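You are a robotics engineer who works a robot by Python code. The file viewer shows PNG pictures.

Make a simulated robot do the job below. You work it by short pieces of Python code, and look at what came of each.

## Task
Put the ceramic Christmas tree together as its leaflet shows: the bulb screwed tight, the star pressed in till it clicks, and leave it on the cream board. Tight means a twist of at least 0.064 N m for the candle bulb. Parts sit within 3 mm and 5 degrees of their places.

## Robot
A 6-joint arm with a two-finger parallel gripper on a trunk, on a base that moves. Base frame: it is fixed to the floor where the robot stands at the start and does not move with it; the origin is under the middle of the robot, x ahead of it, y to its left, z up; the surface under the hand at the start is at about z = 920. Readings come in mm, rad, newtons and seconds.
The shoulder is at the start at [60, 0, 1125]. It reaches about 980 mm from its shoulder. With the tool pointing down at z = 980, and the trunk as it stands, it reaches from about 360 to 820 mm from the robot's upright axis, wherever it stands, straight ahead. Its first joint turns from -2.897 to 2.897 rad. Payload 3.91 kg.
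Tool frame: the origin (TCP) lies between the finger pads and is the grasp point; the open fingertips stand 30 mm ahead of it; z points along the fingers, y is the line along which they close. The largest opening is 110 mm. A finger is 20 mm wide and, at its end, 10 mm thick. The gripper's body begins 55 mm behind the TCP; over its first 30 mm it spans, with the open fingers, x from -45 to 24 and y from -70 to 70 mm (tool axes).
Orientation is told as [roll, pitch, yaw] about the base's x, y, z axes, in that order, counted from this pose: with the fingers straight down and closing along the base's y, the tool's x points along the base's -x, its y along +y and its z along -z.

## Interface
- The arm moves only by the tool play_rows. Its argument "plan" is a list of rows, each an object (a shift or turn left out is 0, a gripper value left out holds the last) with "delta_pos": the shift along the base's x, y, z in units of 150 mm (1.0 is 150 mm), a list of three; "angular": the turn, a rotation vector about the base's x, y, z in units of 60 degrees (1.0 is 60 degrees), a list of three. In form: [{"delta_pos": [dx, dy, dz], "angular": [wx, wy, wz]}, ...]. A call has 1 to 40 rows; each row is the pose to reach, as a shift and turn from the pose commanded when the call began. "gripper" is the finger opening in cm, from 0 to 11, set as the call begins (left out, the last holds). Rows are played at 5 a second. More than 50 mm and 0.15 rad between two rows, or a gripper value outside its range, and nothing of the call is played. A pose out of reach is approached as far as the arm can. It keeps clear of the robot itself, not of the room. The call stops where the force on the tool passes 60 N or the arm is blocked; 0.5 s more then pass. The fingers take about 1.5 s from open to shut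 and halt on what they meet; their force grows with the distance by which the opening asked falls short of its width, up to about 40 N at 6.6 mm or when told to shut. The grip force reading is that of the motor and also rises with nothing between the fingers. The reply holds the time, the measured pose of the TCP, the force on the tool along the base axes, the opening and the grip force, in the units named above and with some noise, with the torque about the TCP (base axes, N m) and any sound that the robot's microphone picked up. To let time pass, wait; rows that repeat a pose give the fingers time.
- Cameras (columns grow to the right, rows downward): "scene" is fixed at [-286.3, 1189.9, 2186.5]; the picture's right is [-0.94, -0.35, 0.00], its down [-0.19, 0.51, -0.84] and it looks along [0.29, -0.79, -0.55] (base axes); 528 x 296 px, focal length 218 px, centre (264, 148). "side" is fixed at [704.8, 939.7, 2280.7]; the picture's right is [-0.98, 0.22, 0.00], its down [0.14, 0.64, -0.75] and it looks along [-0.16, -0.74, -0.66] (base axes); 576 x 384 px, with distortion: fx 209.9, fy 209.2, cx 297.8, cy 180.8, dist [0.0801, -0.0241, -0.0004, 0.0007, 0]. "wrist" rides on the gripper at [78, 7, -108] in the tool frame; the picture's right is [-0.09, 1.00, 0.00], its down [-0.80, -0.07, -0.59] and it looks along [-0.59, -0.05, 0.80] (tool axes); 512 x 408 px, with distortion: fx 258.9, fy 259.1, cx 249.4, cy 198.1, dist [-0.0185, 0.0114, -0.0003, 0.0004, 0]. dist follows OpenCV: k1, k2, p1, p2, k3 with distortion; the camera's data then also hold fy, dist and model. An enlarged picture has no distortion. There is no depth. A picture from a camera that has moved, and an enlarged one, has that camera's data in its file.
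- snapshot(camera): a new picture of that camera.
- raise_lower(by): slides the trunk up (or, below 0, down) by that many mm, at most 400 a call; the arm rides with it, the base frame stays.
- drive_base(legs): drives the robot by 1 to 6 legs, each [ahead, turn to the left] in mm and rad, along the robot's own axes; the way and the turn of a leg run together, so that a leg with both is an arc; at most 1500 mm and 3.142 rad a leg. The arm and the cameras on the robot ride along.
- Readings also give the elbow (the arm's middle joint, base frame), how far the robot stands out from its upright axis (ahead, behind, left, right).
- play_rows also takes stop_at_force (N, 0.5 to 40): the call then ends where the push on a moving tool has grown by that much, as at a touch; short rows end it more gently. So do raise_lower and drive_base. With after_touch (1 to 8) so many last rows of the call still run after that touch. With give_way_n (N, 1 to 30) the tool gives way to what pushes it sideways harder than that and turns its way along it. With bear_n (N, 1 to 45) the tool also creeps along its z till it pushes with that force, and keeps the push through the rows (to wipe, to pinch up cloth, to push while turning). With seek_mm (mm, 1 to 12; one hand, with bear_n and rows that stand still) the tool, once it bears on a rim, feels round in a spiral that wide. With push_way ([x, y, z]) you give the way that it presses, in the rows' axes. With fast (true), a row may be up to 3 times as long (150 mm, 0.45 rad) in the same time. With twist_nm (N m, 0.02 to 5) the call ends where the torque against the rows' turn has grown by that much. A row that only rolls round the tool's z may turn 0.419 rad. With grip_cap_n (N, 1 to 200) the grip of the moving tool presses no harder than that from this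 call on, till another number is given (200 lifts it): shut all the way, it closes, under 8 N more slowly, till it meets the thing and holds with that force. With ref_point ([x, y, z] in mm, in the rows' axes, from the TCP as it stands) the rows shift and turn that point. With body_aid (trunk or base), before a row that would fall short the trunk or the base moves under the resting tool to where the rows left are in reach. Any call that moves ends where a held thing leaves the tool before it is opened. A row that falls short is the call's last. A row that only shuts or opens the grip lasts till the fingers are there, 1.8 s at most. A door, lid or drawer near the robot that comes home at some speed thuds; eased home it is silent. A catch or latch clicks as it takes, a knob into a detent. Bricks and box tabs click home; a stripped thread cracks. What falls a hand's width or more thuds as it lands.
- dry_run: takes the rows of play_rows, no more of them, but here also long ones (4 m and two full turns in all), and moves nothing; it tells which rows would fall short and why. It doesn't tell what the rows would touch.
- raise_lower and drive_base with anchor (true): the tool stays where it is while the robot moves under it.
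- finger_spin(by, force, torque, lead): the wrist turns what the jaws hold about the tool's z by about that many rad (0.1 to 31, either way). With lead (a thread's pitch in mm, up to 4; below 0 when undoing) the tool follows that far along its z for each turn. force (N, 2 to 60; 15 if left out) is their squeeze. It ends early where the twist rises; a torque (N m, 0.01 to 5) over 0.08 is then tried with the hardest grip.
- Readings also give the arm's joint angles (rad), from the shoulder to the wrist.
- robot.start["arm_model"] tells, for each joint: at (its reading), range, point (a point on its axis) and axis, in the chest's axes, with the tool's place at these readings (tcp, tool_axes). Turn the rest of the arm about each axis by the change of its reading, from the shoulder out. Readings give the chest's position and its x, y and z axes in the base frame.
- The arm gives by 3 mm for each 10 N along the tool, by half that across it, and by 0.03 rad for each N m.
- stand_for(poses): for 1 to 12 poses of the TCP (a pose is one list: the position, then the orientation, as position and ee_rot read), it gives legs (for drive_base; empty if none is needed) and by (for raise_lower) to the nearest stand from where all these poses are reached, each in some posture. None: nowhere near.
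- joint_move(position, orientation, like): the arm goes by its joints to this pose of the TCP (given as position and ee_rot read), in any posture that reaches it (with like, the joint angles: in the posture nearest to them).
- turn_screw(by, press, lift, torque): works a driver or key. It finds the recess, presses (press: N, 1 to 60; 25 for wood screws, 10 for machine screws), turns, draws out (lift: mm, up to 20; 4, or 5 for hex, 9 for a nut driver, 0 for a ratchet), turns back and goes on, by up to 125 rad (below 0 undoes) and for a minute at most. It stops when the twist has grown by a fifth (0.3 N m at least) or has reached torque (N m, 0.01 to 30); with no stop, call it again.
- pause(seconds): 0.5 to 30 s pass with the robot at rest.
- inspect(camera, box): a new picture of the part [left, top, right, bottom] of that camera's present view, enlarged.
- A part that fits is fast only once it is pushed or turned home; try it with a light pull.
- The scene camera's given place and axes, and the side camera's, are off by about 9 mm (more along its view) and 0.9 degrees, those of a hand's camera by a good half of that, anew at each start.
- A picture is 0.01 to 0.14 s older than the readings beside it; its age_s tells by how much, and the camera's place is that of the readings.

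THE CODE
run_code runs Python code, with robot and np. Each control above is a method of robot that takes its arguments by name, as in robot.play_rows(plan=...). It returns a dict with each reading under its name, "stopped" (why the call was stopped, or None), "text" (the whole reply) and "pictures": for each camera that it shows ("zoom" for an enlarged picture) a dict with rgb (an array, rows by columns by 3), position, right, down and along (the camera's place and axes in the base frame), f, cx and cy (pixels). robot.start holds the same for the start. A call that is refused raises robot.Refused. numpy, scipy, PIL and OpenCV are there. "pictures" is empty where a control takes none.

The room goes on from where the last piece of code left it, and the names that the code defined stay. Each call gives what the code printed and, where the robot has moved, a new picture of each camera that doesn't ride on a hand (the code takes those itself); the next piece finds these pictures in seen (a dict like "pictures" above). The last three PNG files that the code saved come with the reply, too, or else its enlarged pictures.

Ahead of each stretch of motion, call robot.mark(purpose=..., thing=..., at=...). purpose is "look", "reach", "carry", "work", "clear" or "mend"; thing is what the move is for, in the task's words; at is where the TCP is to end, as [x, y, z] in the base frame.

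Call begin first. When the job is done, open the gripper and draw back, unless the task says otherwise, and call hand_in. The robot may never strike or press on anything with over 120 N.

Request:
begin()

```text
The code runs in /workdir/runs/start0.
time: 0.0
position: [419.2, 95.3, 1222.6]
ee_rot: [0.0, 0.0, -0.001]
wrist_force: [-0.2, -0.5, -0.8]
torque: [0.01, 0.01, -0.01]
width: 110.4
grip_force: 0.0
joint angles: [-0.26, -0.063, 0.0, 2.004, 0.0, 1.203, 0.26]
elbow: [71.0, 5.7, 1527.1]
trunk travel left (down, up): [-550.0, 60.0]
robot x, y, heading: [-4.7, -3.9, 0.005]
stands out: [467.0, 260.0, 263.0, 263.0]
chest position: [-0.0, -0.3, 1124.9]
chest axes: [[1.0, 0.0, 0.0], [0.0, 1.0, 0.0], [0.0, 0.0, 1.0]]
at 0 s; pictures: scene, side
```

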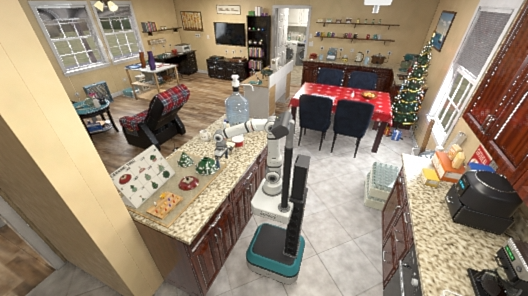

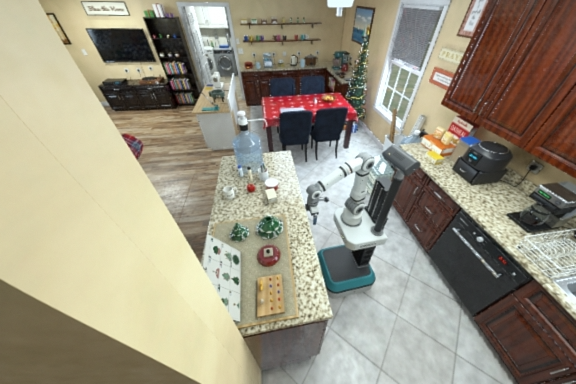

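```python
from PIL import Image
def save(p,name,scale=1):
    im=Image.fromarray(p['rgb'])
    if scale!=1: im=im.resize((int(im.width*scale),int(im.height*scale)),Image.LANCZOS)
    im.save(name)
print(robot.start.keys())
print(robot.start['arm_model'])
r=robot.inspect(camera='side',box=[190,200,320,340]); z1=r['pictures']['zoom']; print({k:v for k,v in z1.items() if k!='rgb'},z1['rgb'].shape)
save(z1,'z1.png')
r=robot.inspect(camera='scene',box=[100,130,240,235]); z2=r['pictures']['zoom']; save(z2,'z2.png')
r=robot.snapshot(camera='wrist'); w0=r['pictures']['wrist']; save(w0,'w0.png',2)
print(r['text'])
print({k:v for k,v in w0.items() if k!='rgb'})
```

```text
dict_keys(['stopped', 'text', 'time', 'position', 'ee_rot', 'wrist_force', 'torque', 'width', 'grip_force', 'joint angles', 'elbow', 'trunk travel left (down, up)', 'robot x, y, heading', 'stands out', 'chest position', 'chest axes', 'pictures', 'arm_model'])
{'at': [-0.25918, -0.06336, 0.0, 2.00329, 0.0, 1.20166, 0.25936], 'range': [[-2.86234, 2.86234], [-1.46608, 2.05949], [0.0, 0.0], [0.03491, 2.56563], [-2.86234, 2.86234], [-2.00713, 2.00713], [-3.00197, 3.00197]], 'point': [[60.0, 0.0, -159.8], [59.9, 0.0, 0.2], [52.6, -2.0, 119.9], [71.9, 3.1, 401.7], [191.8, 34.9, 394.3], [418.6, 95.1, 303.5], [418.6, 95.1, 233.5]], 'axis': [[0.0, 0.0, -1.0], [-0.2564, 0.9666, 0.0], [0.0, 0.0, 0.0], [-0.2564, 0.9666, 0.0], [0.9015, 0.2391, -0.3608], [-0.2564, 0.9666, 0.0], [0.0, 0.0, -1.0]], 'slides': [False, False, False, False, False, False, False], 'tcp': [418.6, 95.1, 98.5], 'tool_axes': [[-1.0, 0.0, 0.0], [0.0, 1.0, 0.0], [0.0, 0.0, -1.0]]}
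{'position': array([ 704.8,  939.7, 2280.7]), 'right': array([-0.9765,  0.2154,  0.    ]), 'down': array([ 0.1414,  0.6414, -0.7541]), 'along': array([-0.1624, -0.7364, -0.6568]), 'f': 595.9, 'cx': 406.8, 'cy': -53.8, 'age_s': 0.049} (384, 576, 3)
taken
{'position': array([ 341. ,  100.9, 1331.9]), 'right': array([ 8.850e-02,  9.961e-01, -3.000e-04]), 'down': array([ 0.8015, -0.0711,  0.5939]), 'along': array([ 0.5915, -0.0528, -0.8046]), 'f': 258.9, 'cx': 249.4, 'cy': 198.1, 'fy': 259.1, 'dist': array([-0.0185,  0.0114, -0.0003,  0.0004,  0.    ]), 'model': 'radial', 'age_s': 0.052}
at 0 s; pictures: z1.png, z2.png, w0.png
```

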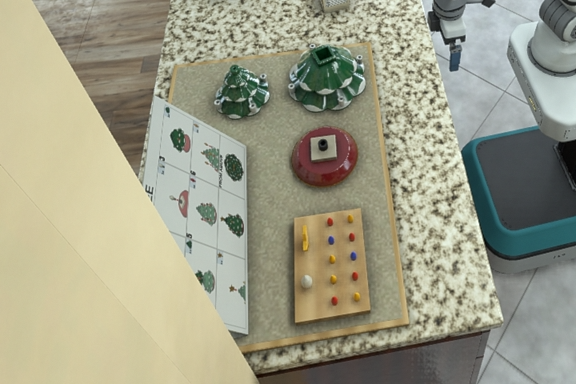

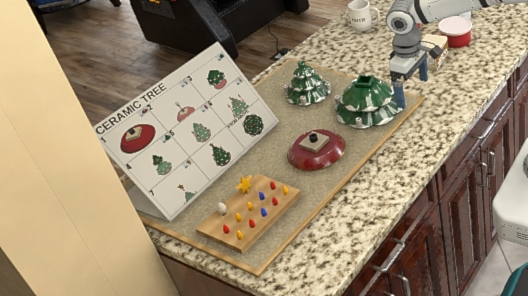

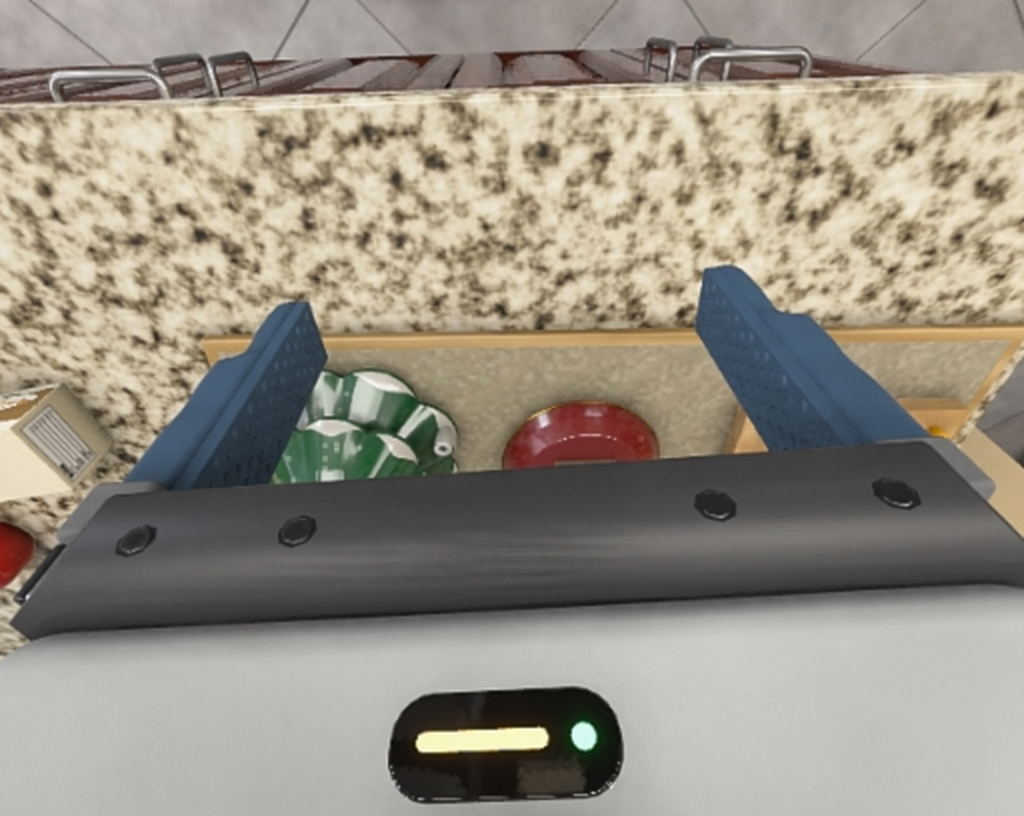

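```python
r=robot.inspect(camera='scene',box=[108,140,180,196]); z=r['pictures']['zoom']; save(z,'z1.png',2.5);print(z['f'],z['rgb'].shape)
r=robot.inspect(camera='side',box=[196,230,250,326]); z=r['pictures']['zoom']; save(z,'z2.png',2.5);print(z['f'],z['rgb'].shape)
r=robot.inspect(camera='side',box=[220,208,295,262]); z=r['pictures']['zoom']; save(z,'z3.png',2.5);print(z['f'],z['rgb'].shape)
```

```text
1150.9 (296, 528, 3)
870.5 (384, 576, 3)
1504.9 (384, 576, 3)
at 0 s; pictures: z1.png, z2.png, z3.png
```

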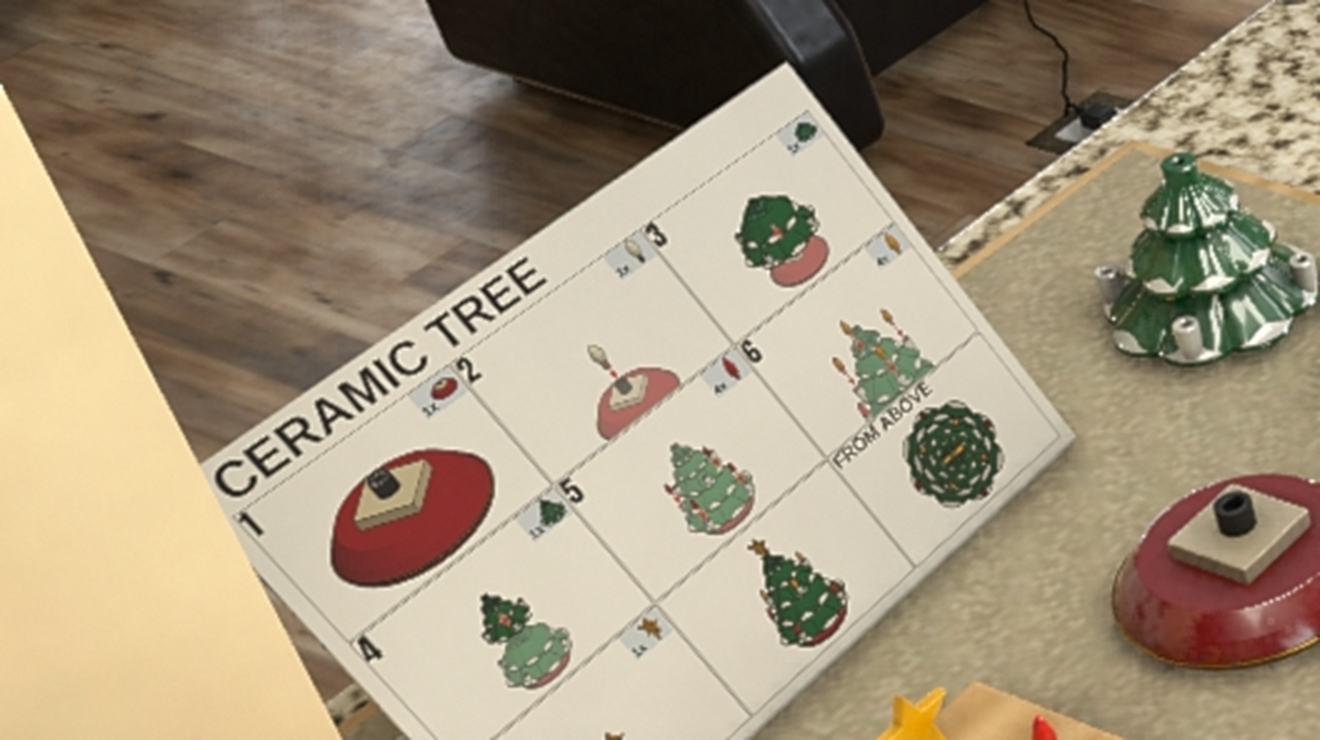

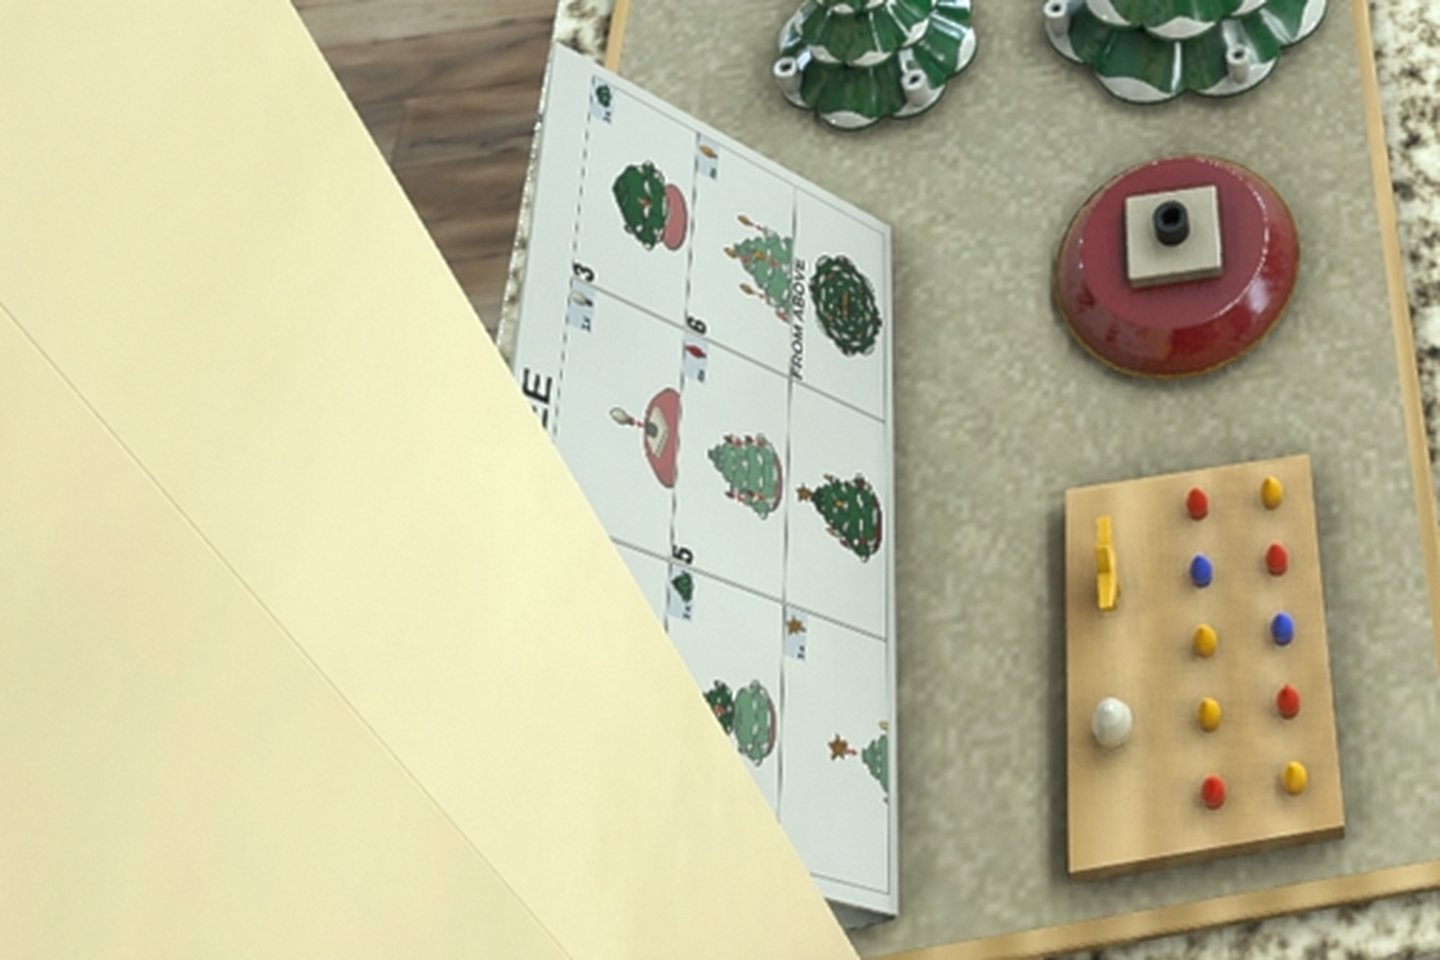

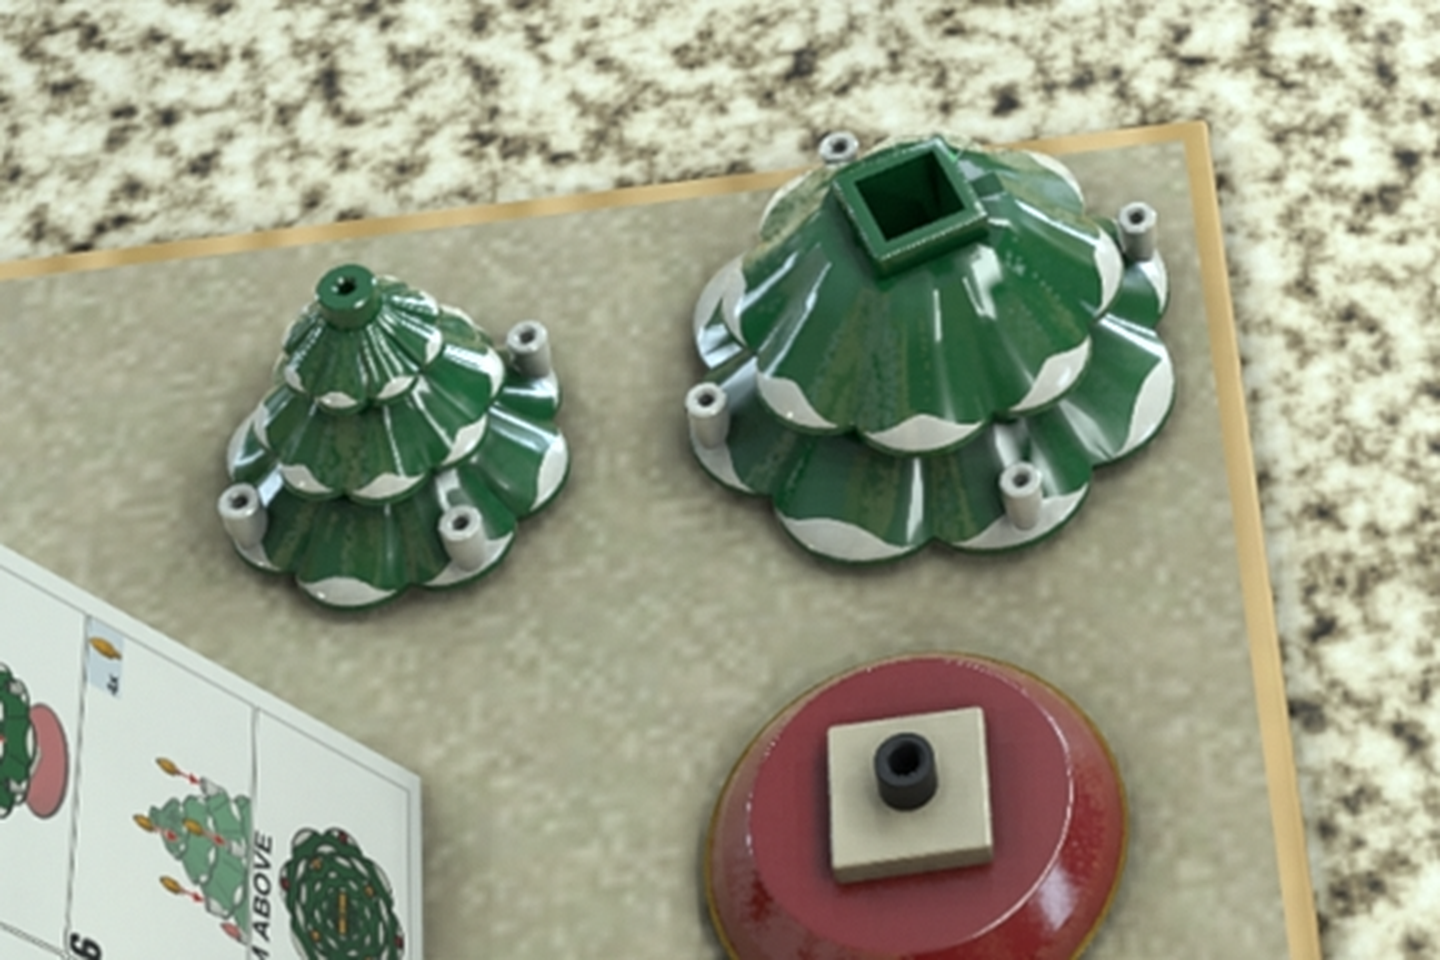

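```python
import cv2
def zoom(cam,box,n=1):
    acc=None
    for i in range(n):
        z=robot.inspect(camera=cam,box=[float(b) for b in box])['pictures']['zoom']
        acc=z['rgb'].astype(float) if acc is None else acc+z['rgb']
    z=dict(z); z['rgb']=(acc/n).clip(0,255).astype(np.uint8); return z
za=zoom('scene',[134,160,182,187],4); save(za,'z1.png',2.5); print(za['f'])
zb=zoom('scene',[112,176,172,210],4); save(zb,'z2.png',2.5)
zc=zoom('scene',[135,186,195,224],4); save(zc,'z3.png',2.5)
```

```text
2387.1
at 0 s; pictures: z1.png, z2.png, z3.png
```

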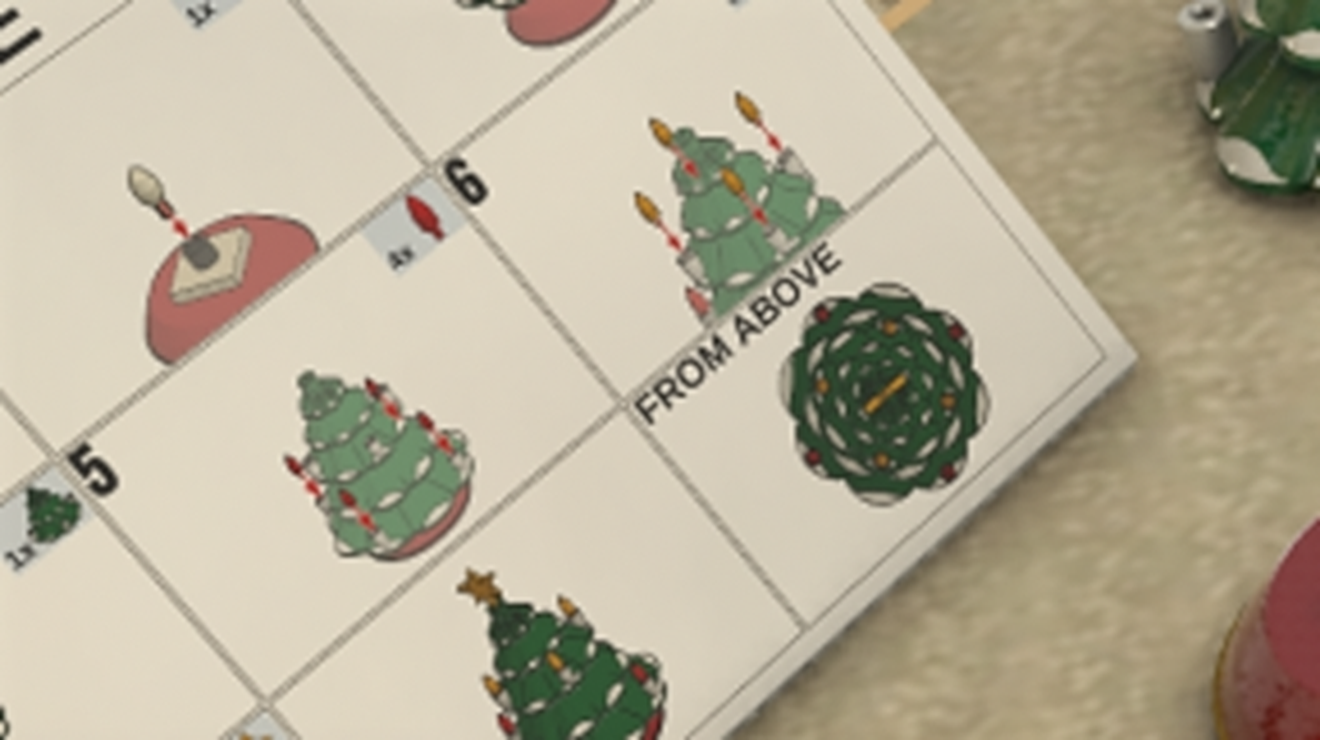

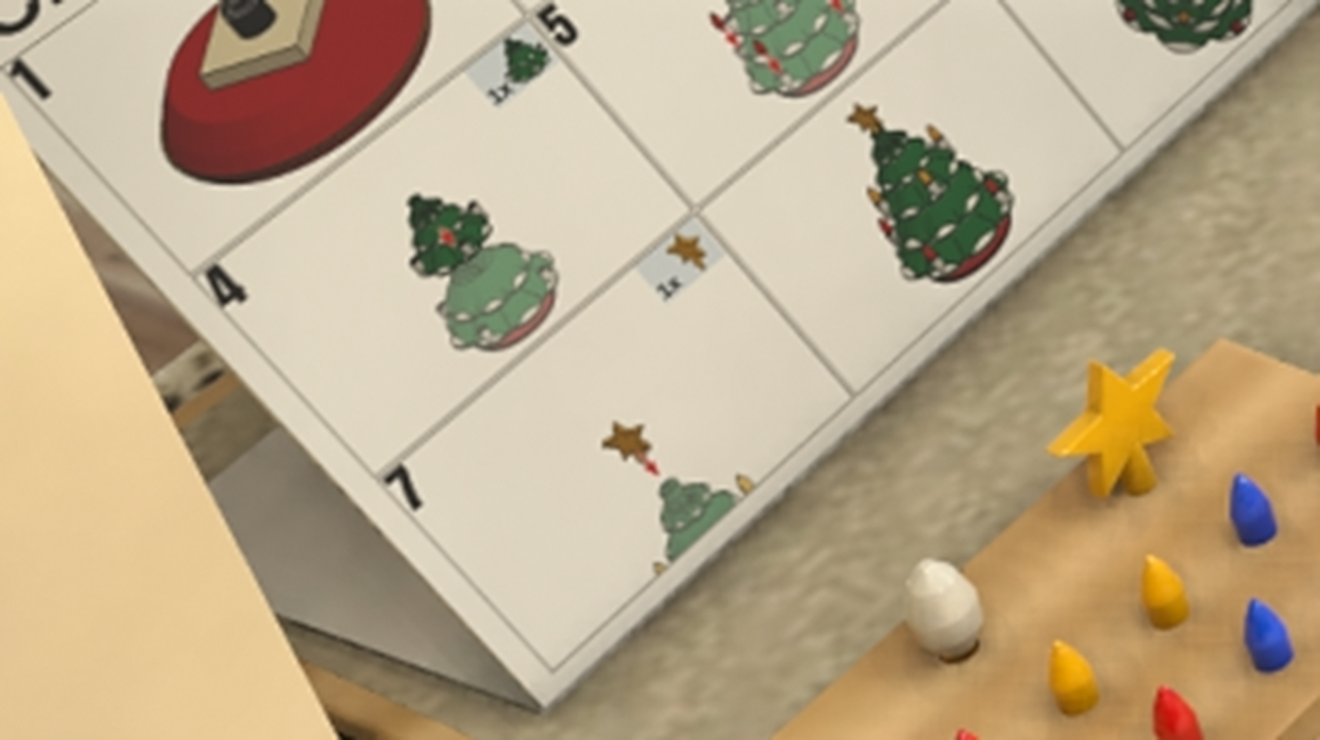

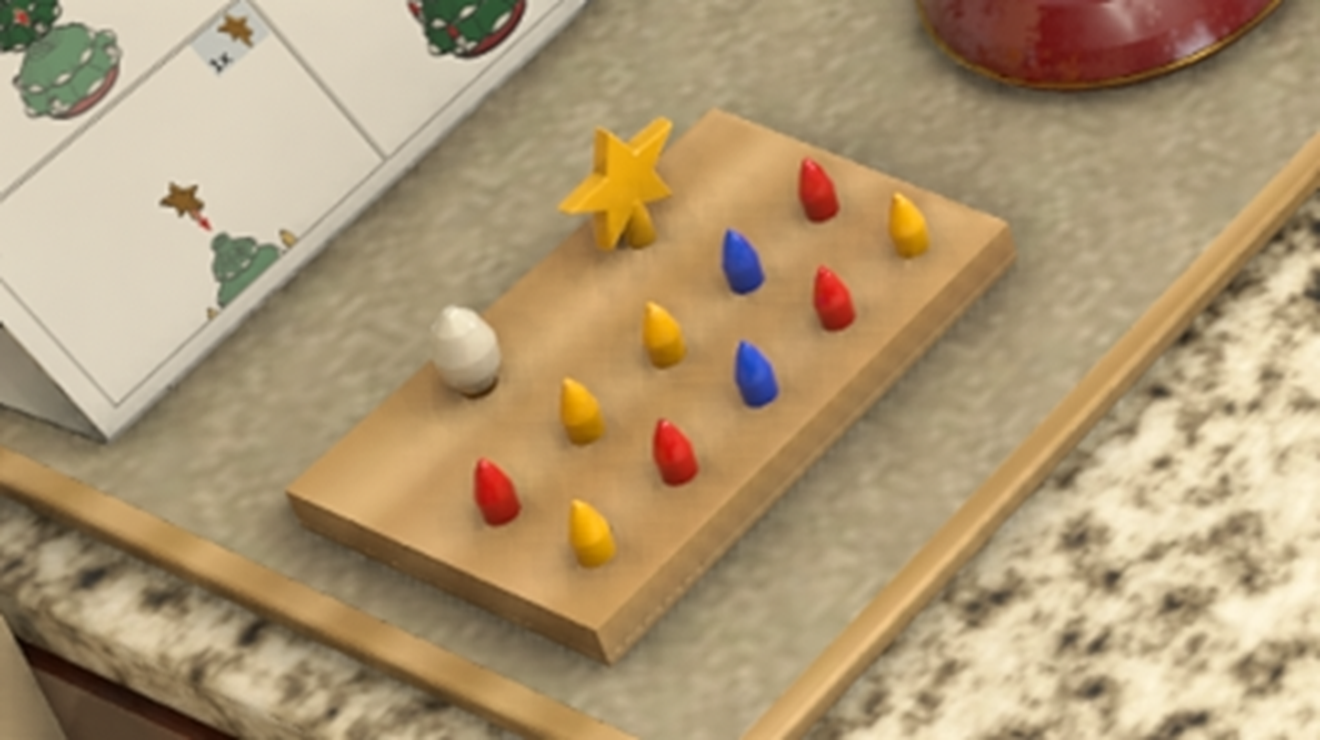

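```python
def und(p,u,v):
    x=(u-p['cx'])/p['f']; y=(v-p['cy'])/p.get('fy',p['f'])
    if 'dist' in p and p['dist'] is not None:
        q=cv2.undistortPoints(np.array([[[u,v]]],float),np.array([[p['f'],0,p['cx']],[0,p.get('fy',p['f']),p['cy']],[0,0,1]]),np.array(p['dist'],float))
        x,y=q[0,0]
    return x,y
def ray(p,u,v):
    x,y=und(p,u,v); d=np.array(p['along'])+x*np.array(p['right'])+y*np.array(p['down'])
    return np.array(p['position'],float),d/np.linalg.norm(d)
def proj(p,P):
    P=np.atleast_2d(np.array(P,float)); d=P-np.array(p['position'])
    z=d@np.array(p['along']); x=d@np.array(p['right'])/z; y=d@np.array(p['down'])/z
    if 'dist' in p and p['dist'] is not None:
        k1,k2,p1,p2,k3=p['dist']; r2=x*x+y*y; s=1+k1*r2+k2*r2**2+k3*r2**3
        x,y=x*s+2*p1*x*y+p2*(r2+2*x*x), y*s+p1*(r2+2*y*y)+2*p2*x*y
    return np.squeeze(np.stack([p['cx']+p['f']*x,p['cy']+p.get('fy',p['f'])*y],-1))
def onz(p,u,v,z):
    o,d=ray(p,u,v); return o+d*(z-o[2])/d[2]
def tri(obs):
    A=np.zeros((3,3));b=np.zeros(3); rs=[ray(*o) for o in obs]
    for o,d in rs:
        M=np.eye(3)-np.outer(d,d);A+=M;b+=M@o
    P=np.linalg.solve(A,b); return P,[round(float(np.linalg.norm(np.cross(P-o,d))),1) for o,d in rs]
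np.set_printoptions(precision=2,suppress=True,linewidth=160)
sc_t=zoom('scene',[166,144,226,178],6); save(sc_t,'z1.png',3)
sd_t=zoom('side',[226,208,290,250],6); save(sd_t,'z2.png',2.5)
sc_b=zoom('scene',[160,166,220,200],6); save(sc_b,'z3.png',3)
```

```text
at 0 s; pictures: z1.png, z2.png, z3.png
```

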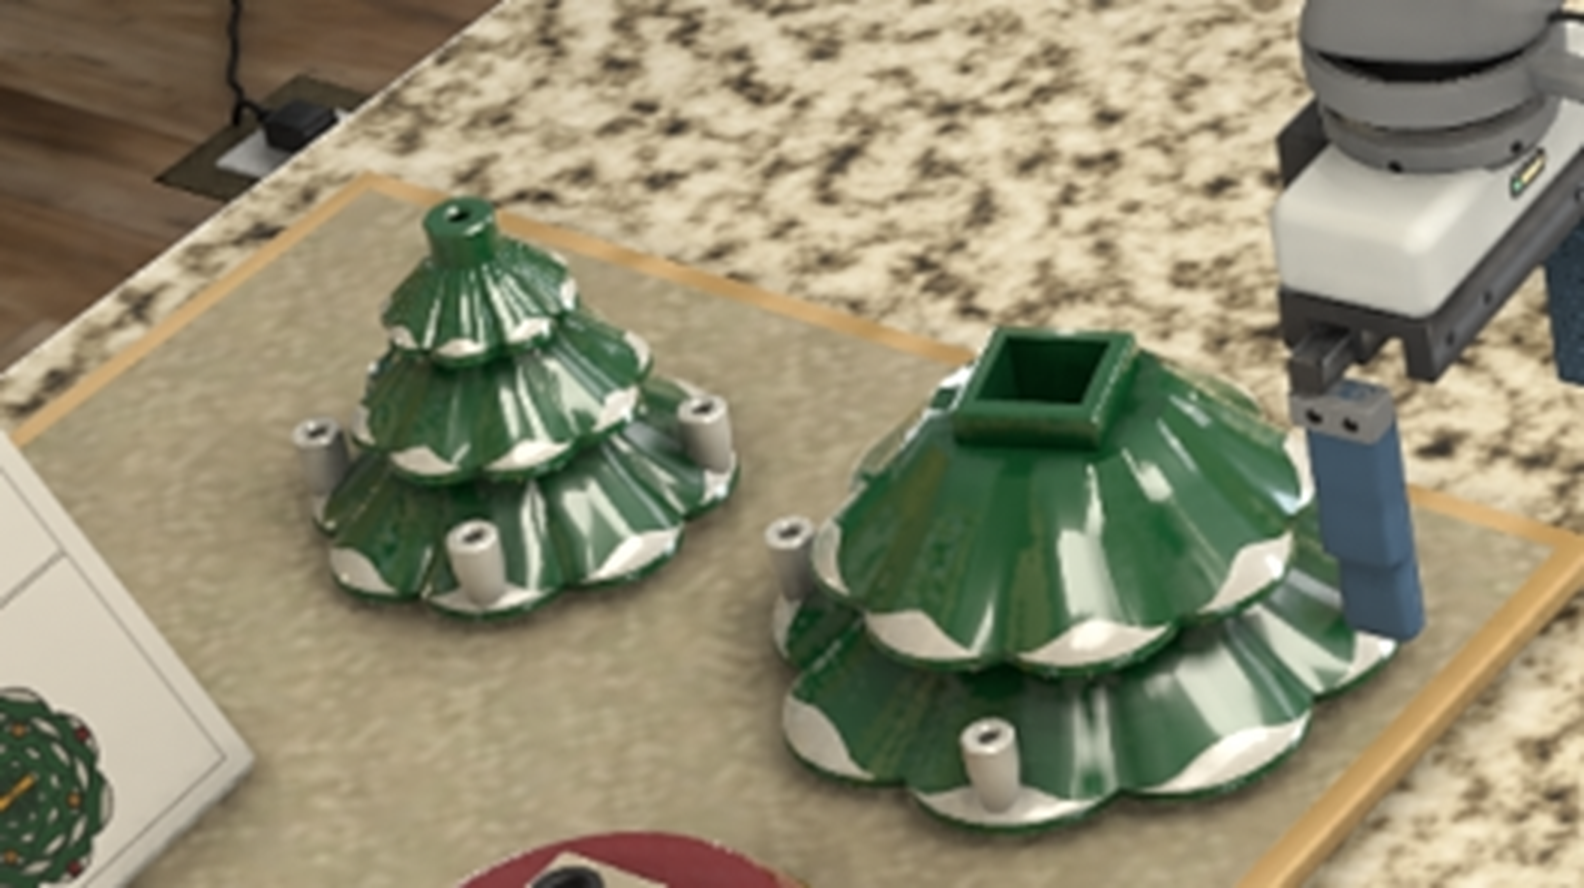

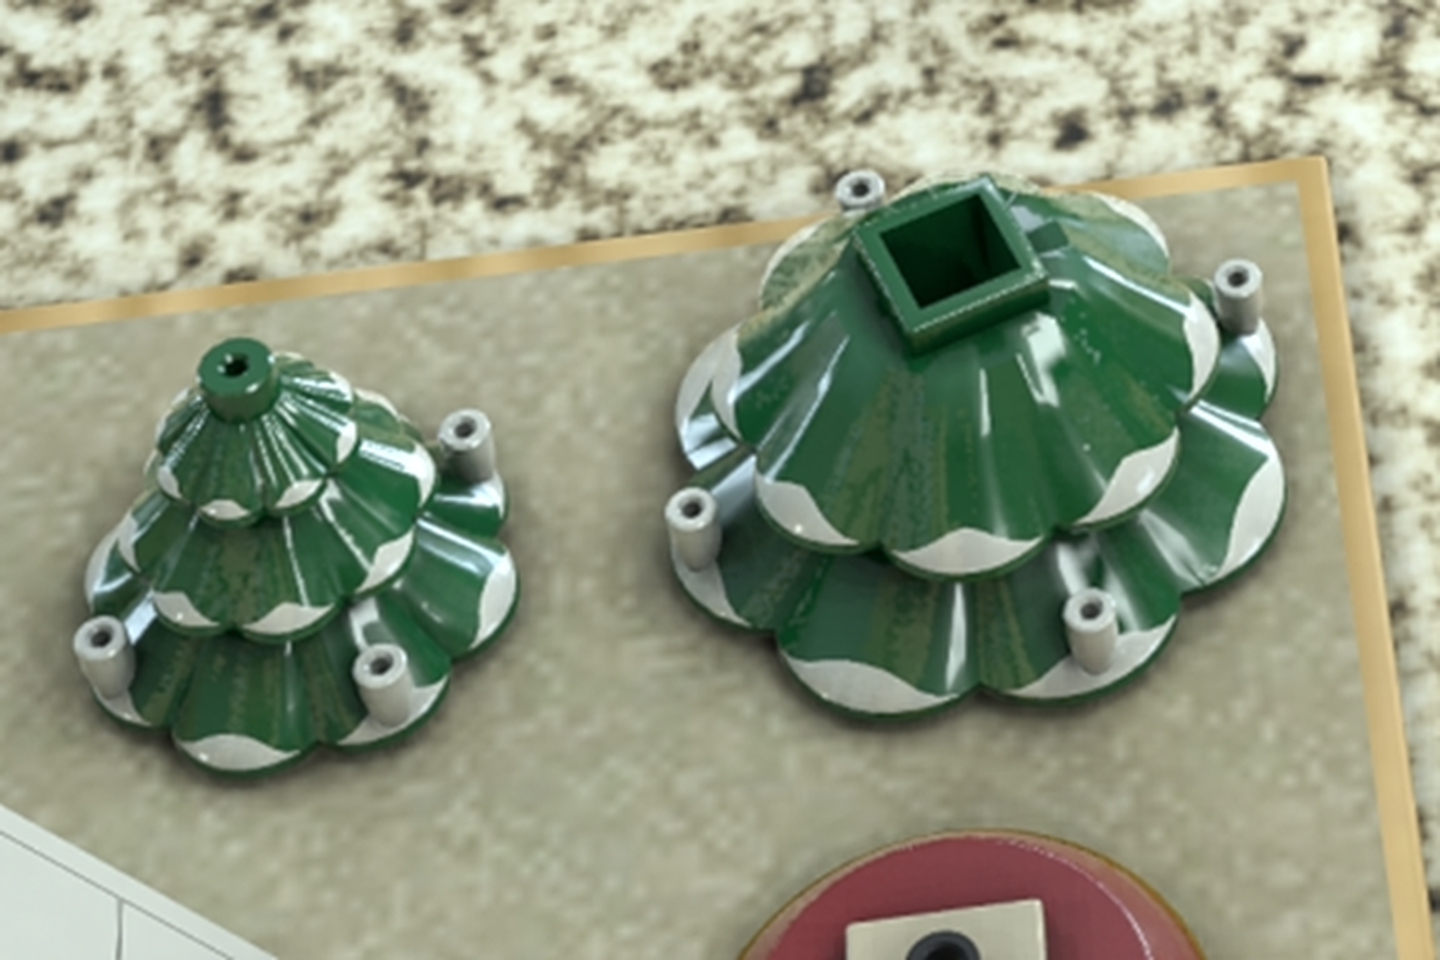

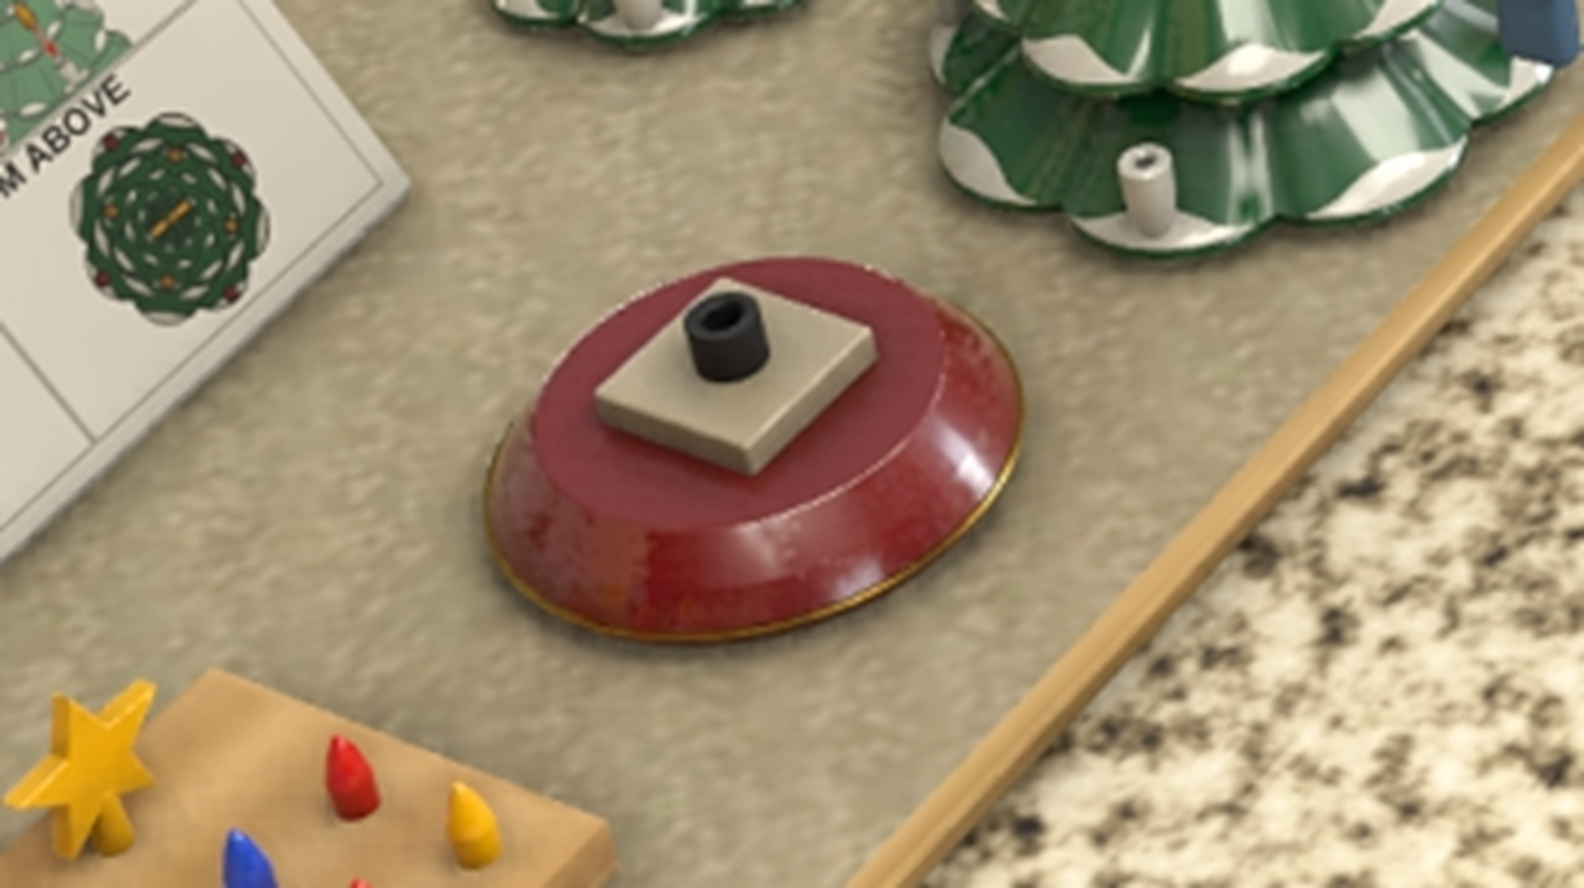

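```python
sd_b=zoom('side',[240,238,300,278],6); save(sd_b,'z1.png',2.5)
sd_r=zoom('side',[236,270,312,322],6); save(sd_r,'z2.png',2.5)
sd_h=zoom('side',[284,182,350,226],6); save(sd_h,'z3.png',2.5)
sc_r=zc
```

```text
at 0 s; pictures: z1.png, z2.png, z3.png
```

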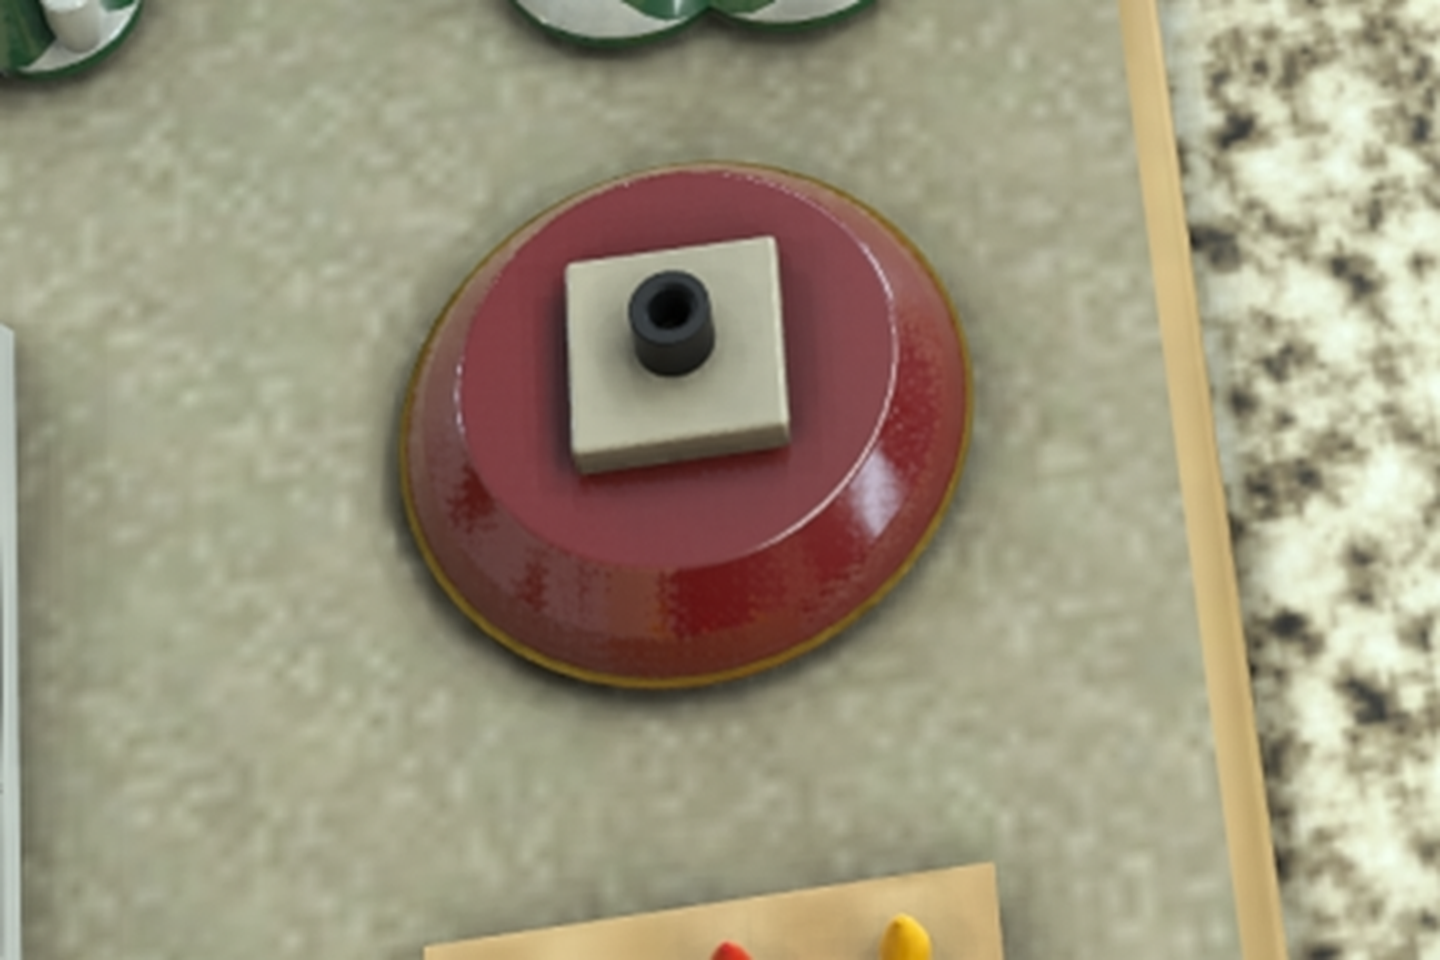

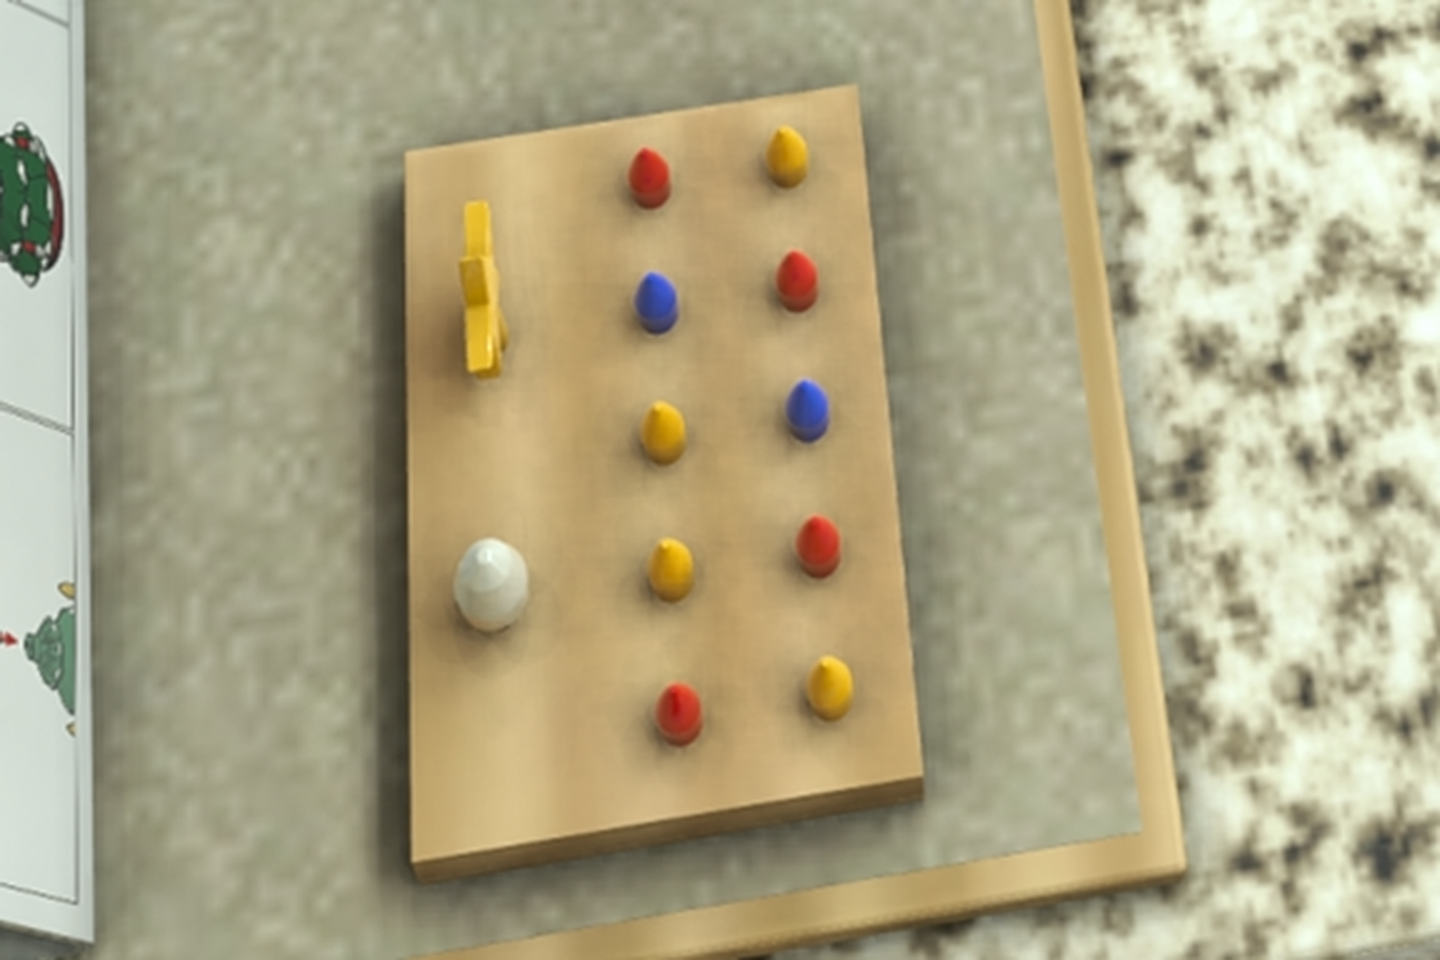

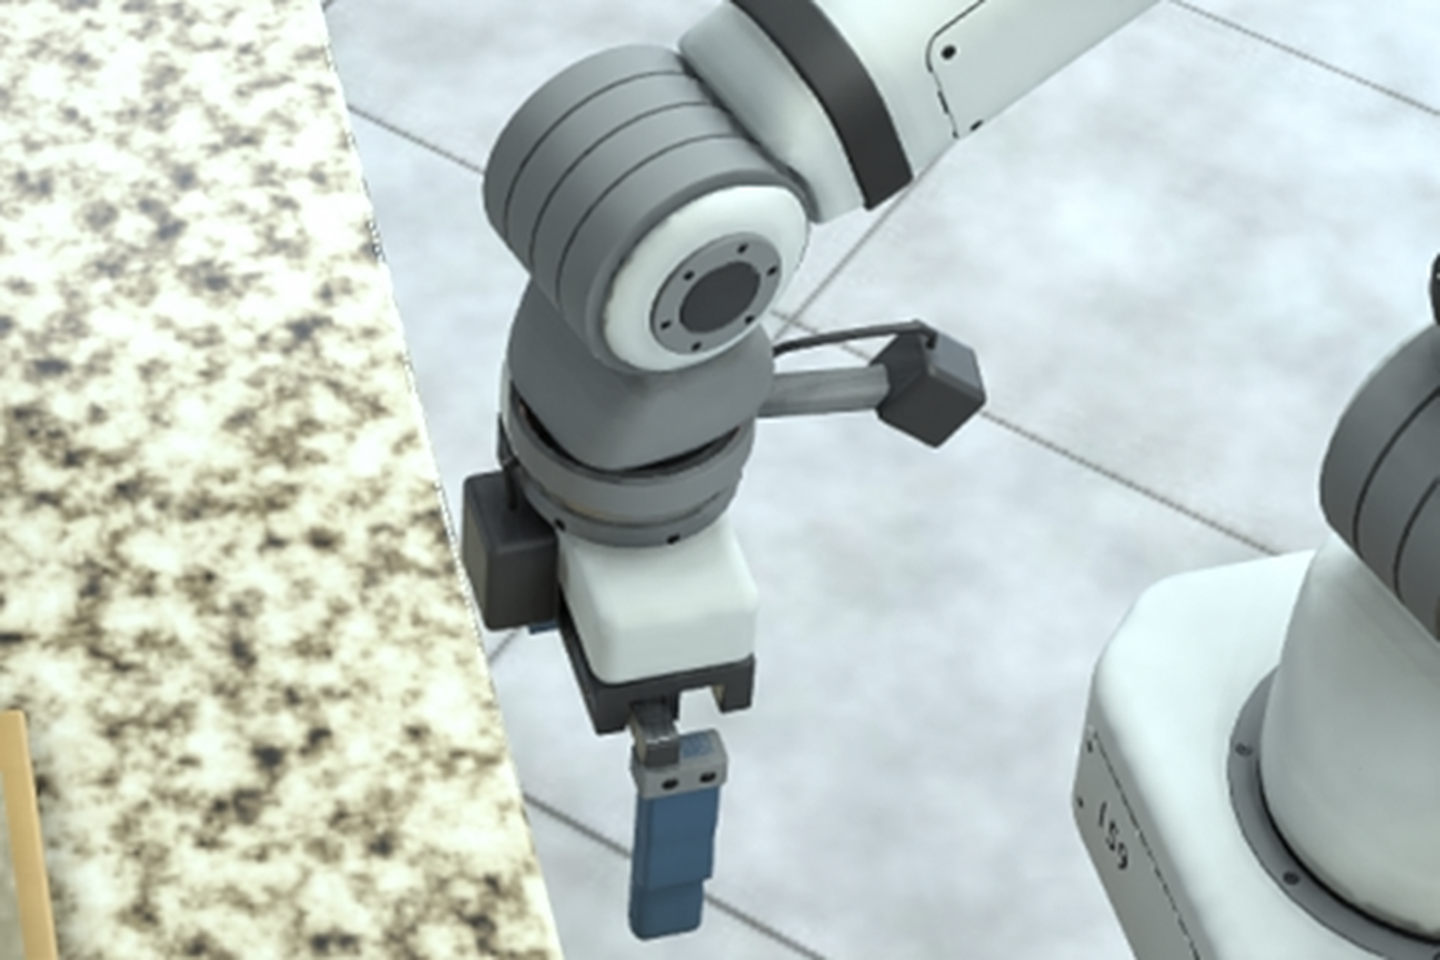

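```python
sc_h=zoom('scene',[195,125,265,165],6); save(sc_h,'z1.png',3)
w0z=zoom('wrist',[80,100,420,260],3); save(w0z,'z2.png',3)
print({k:v for k,v in w0z.items() if k!='rgb'})
```

```text
{'position': array([ 341. ,  100.9, 1331.9]), 'right': array([ 0.09,  1.  , -0.  ]), 'down': array([ 0.8 , -0.07,  0.59]), 'along': array([ 0.59, -0.05, -0.8 ]), 'f': 387.3, 'cx': 255.2, 'cy': 231.9, 'age_s': 0.052}
at 0 s; pictures: z1.png, z2.png
```

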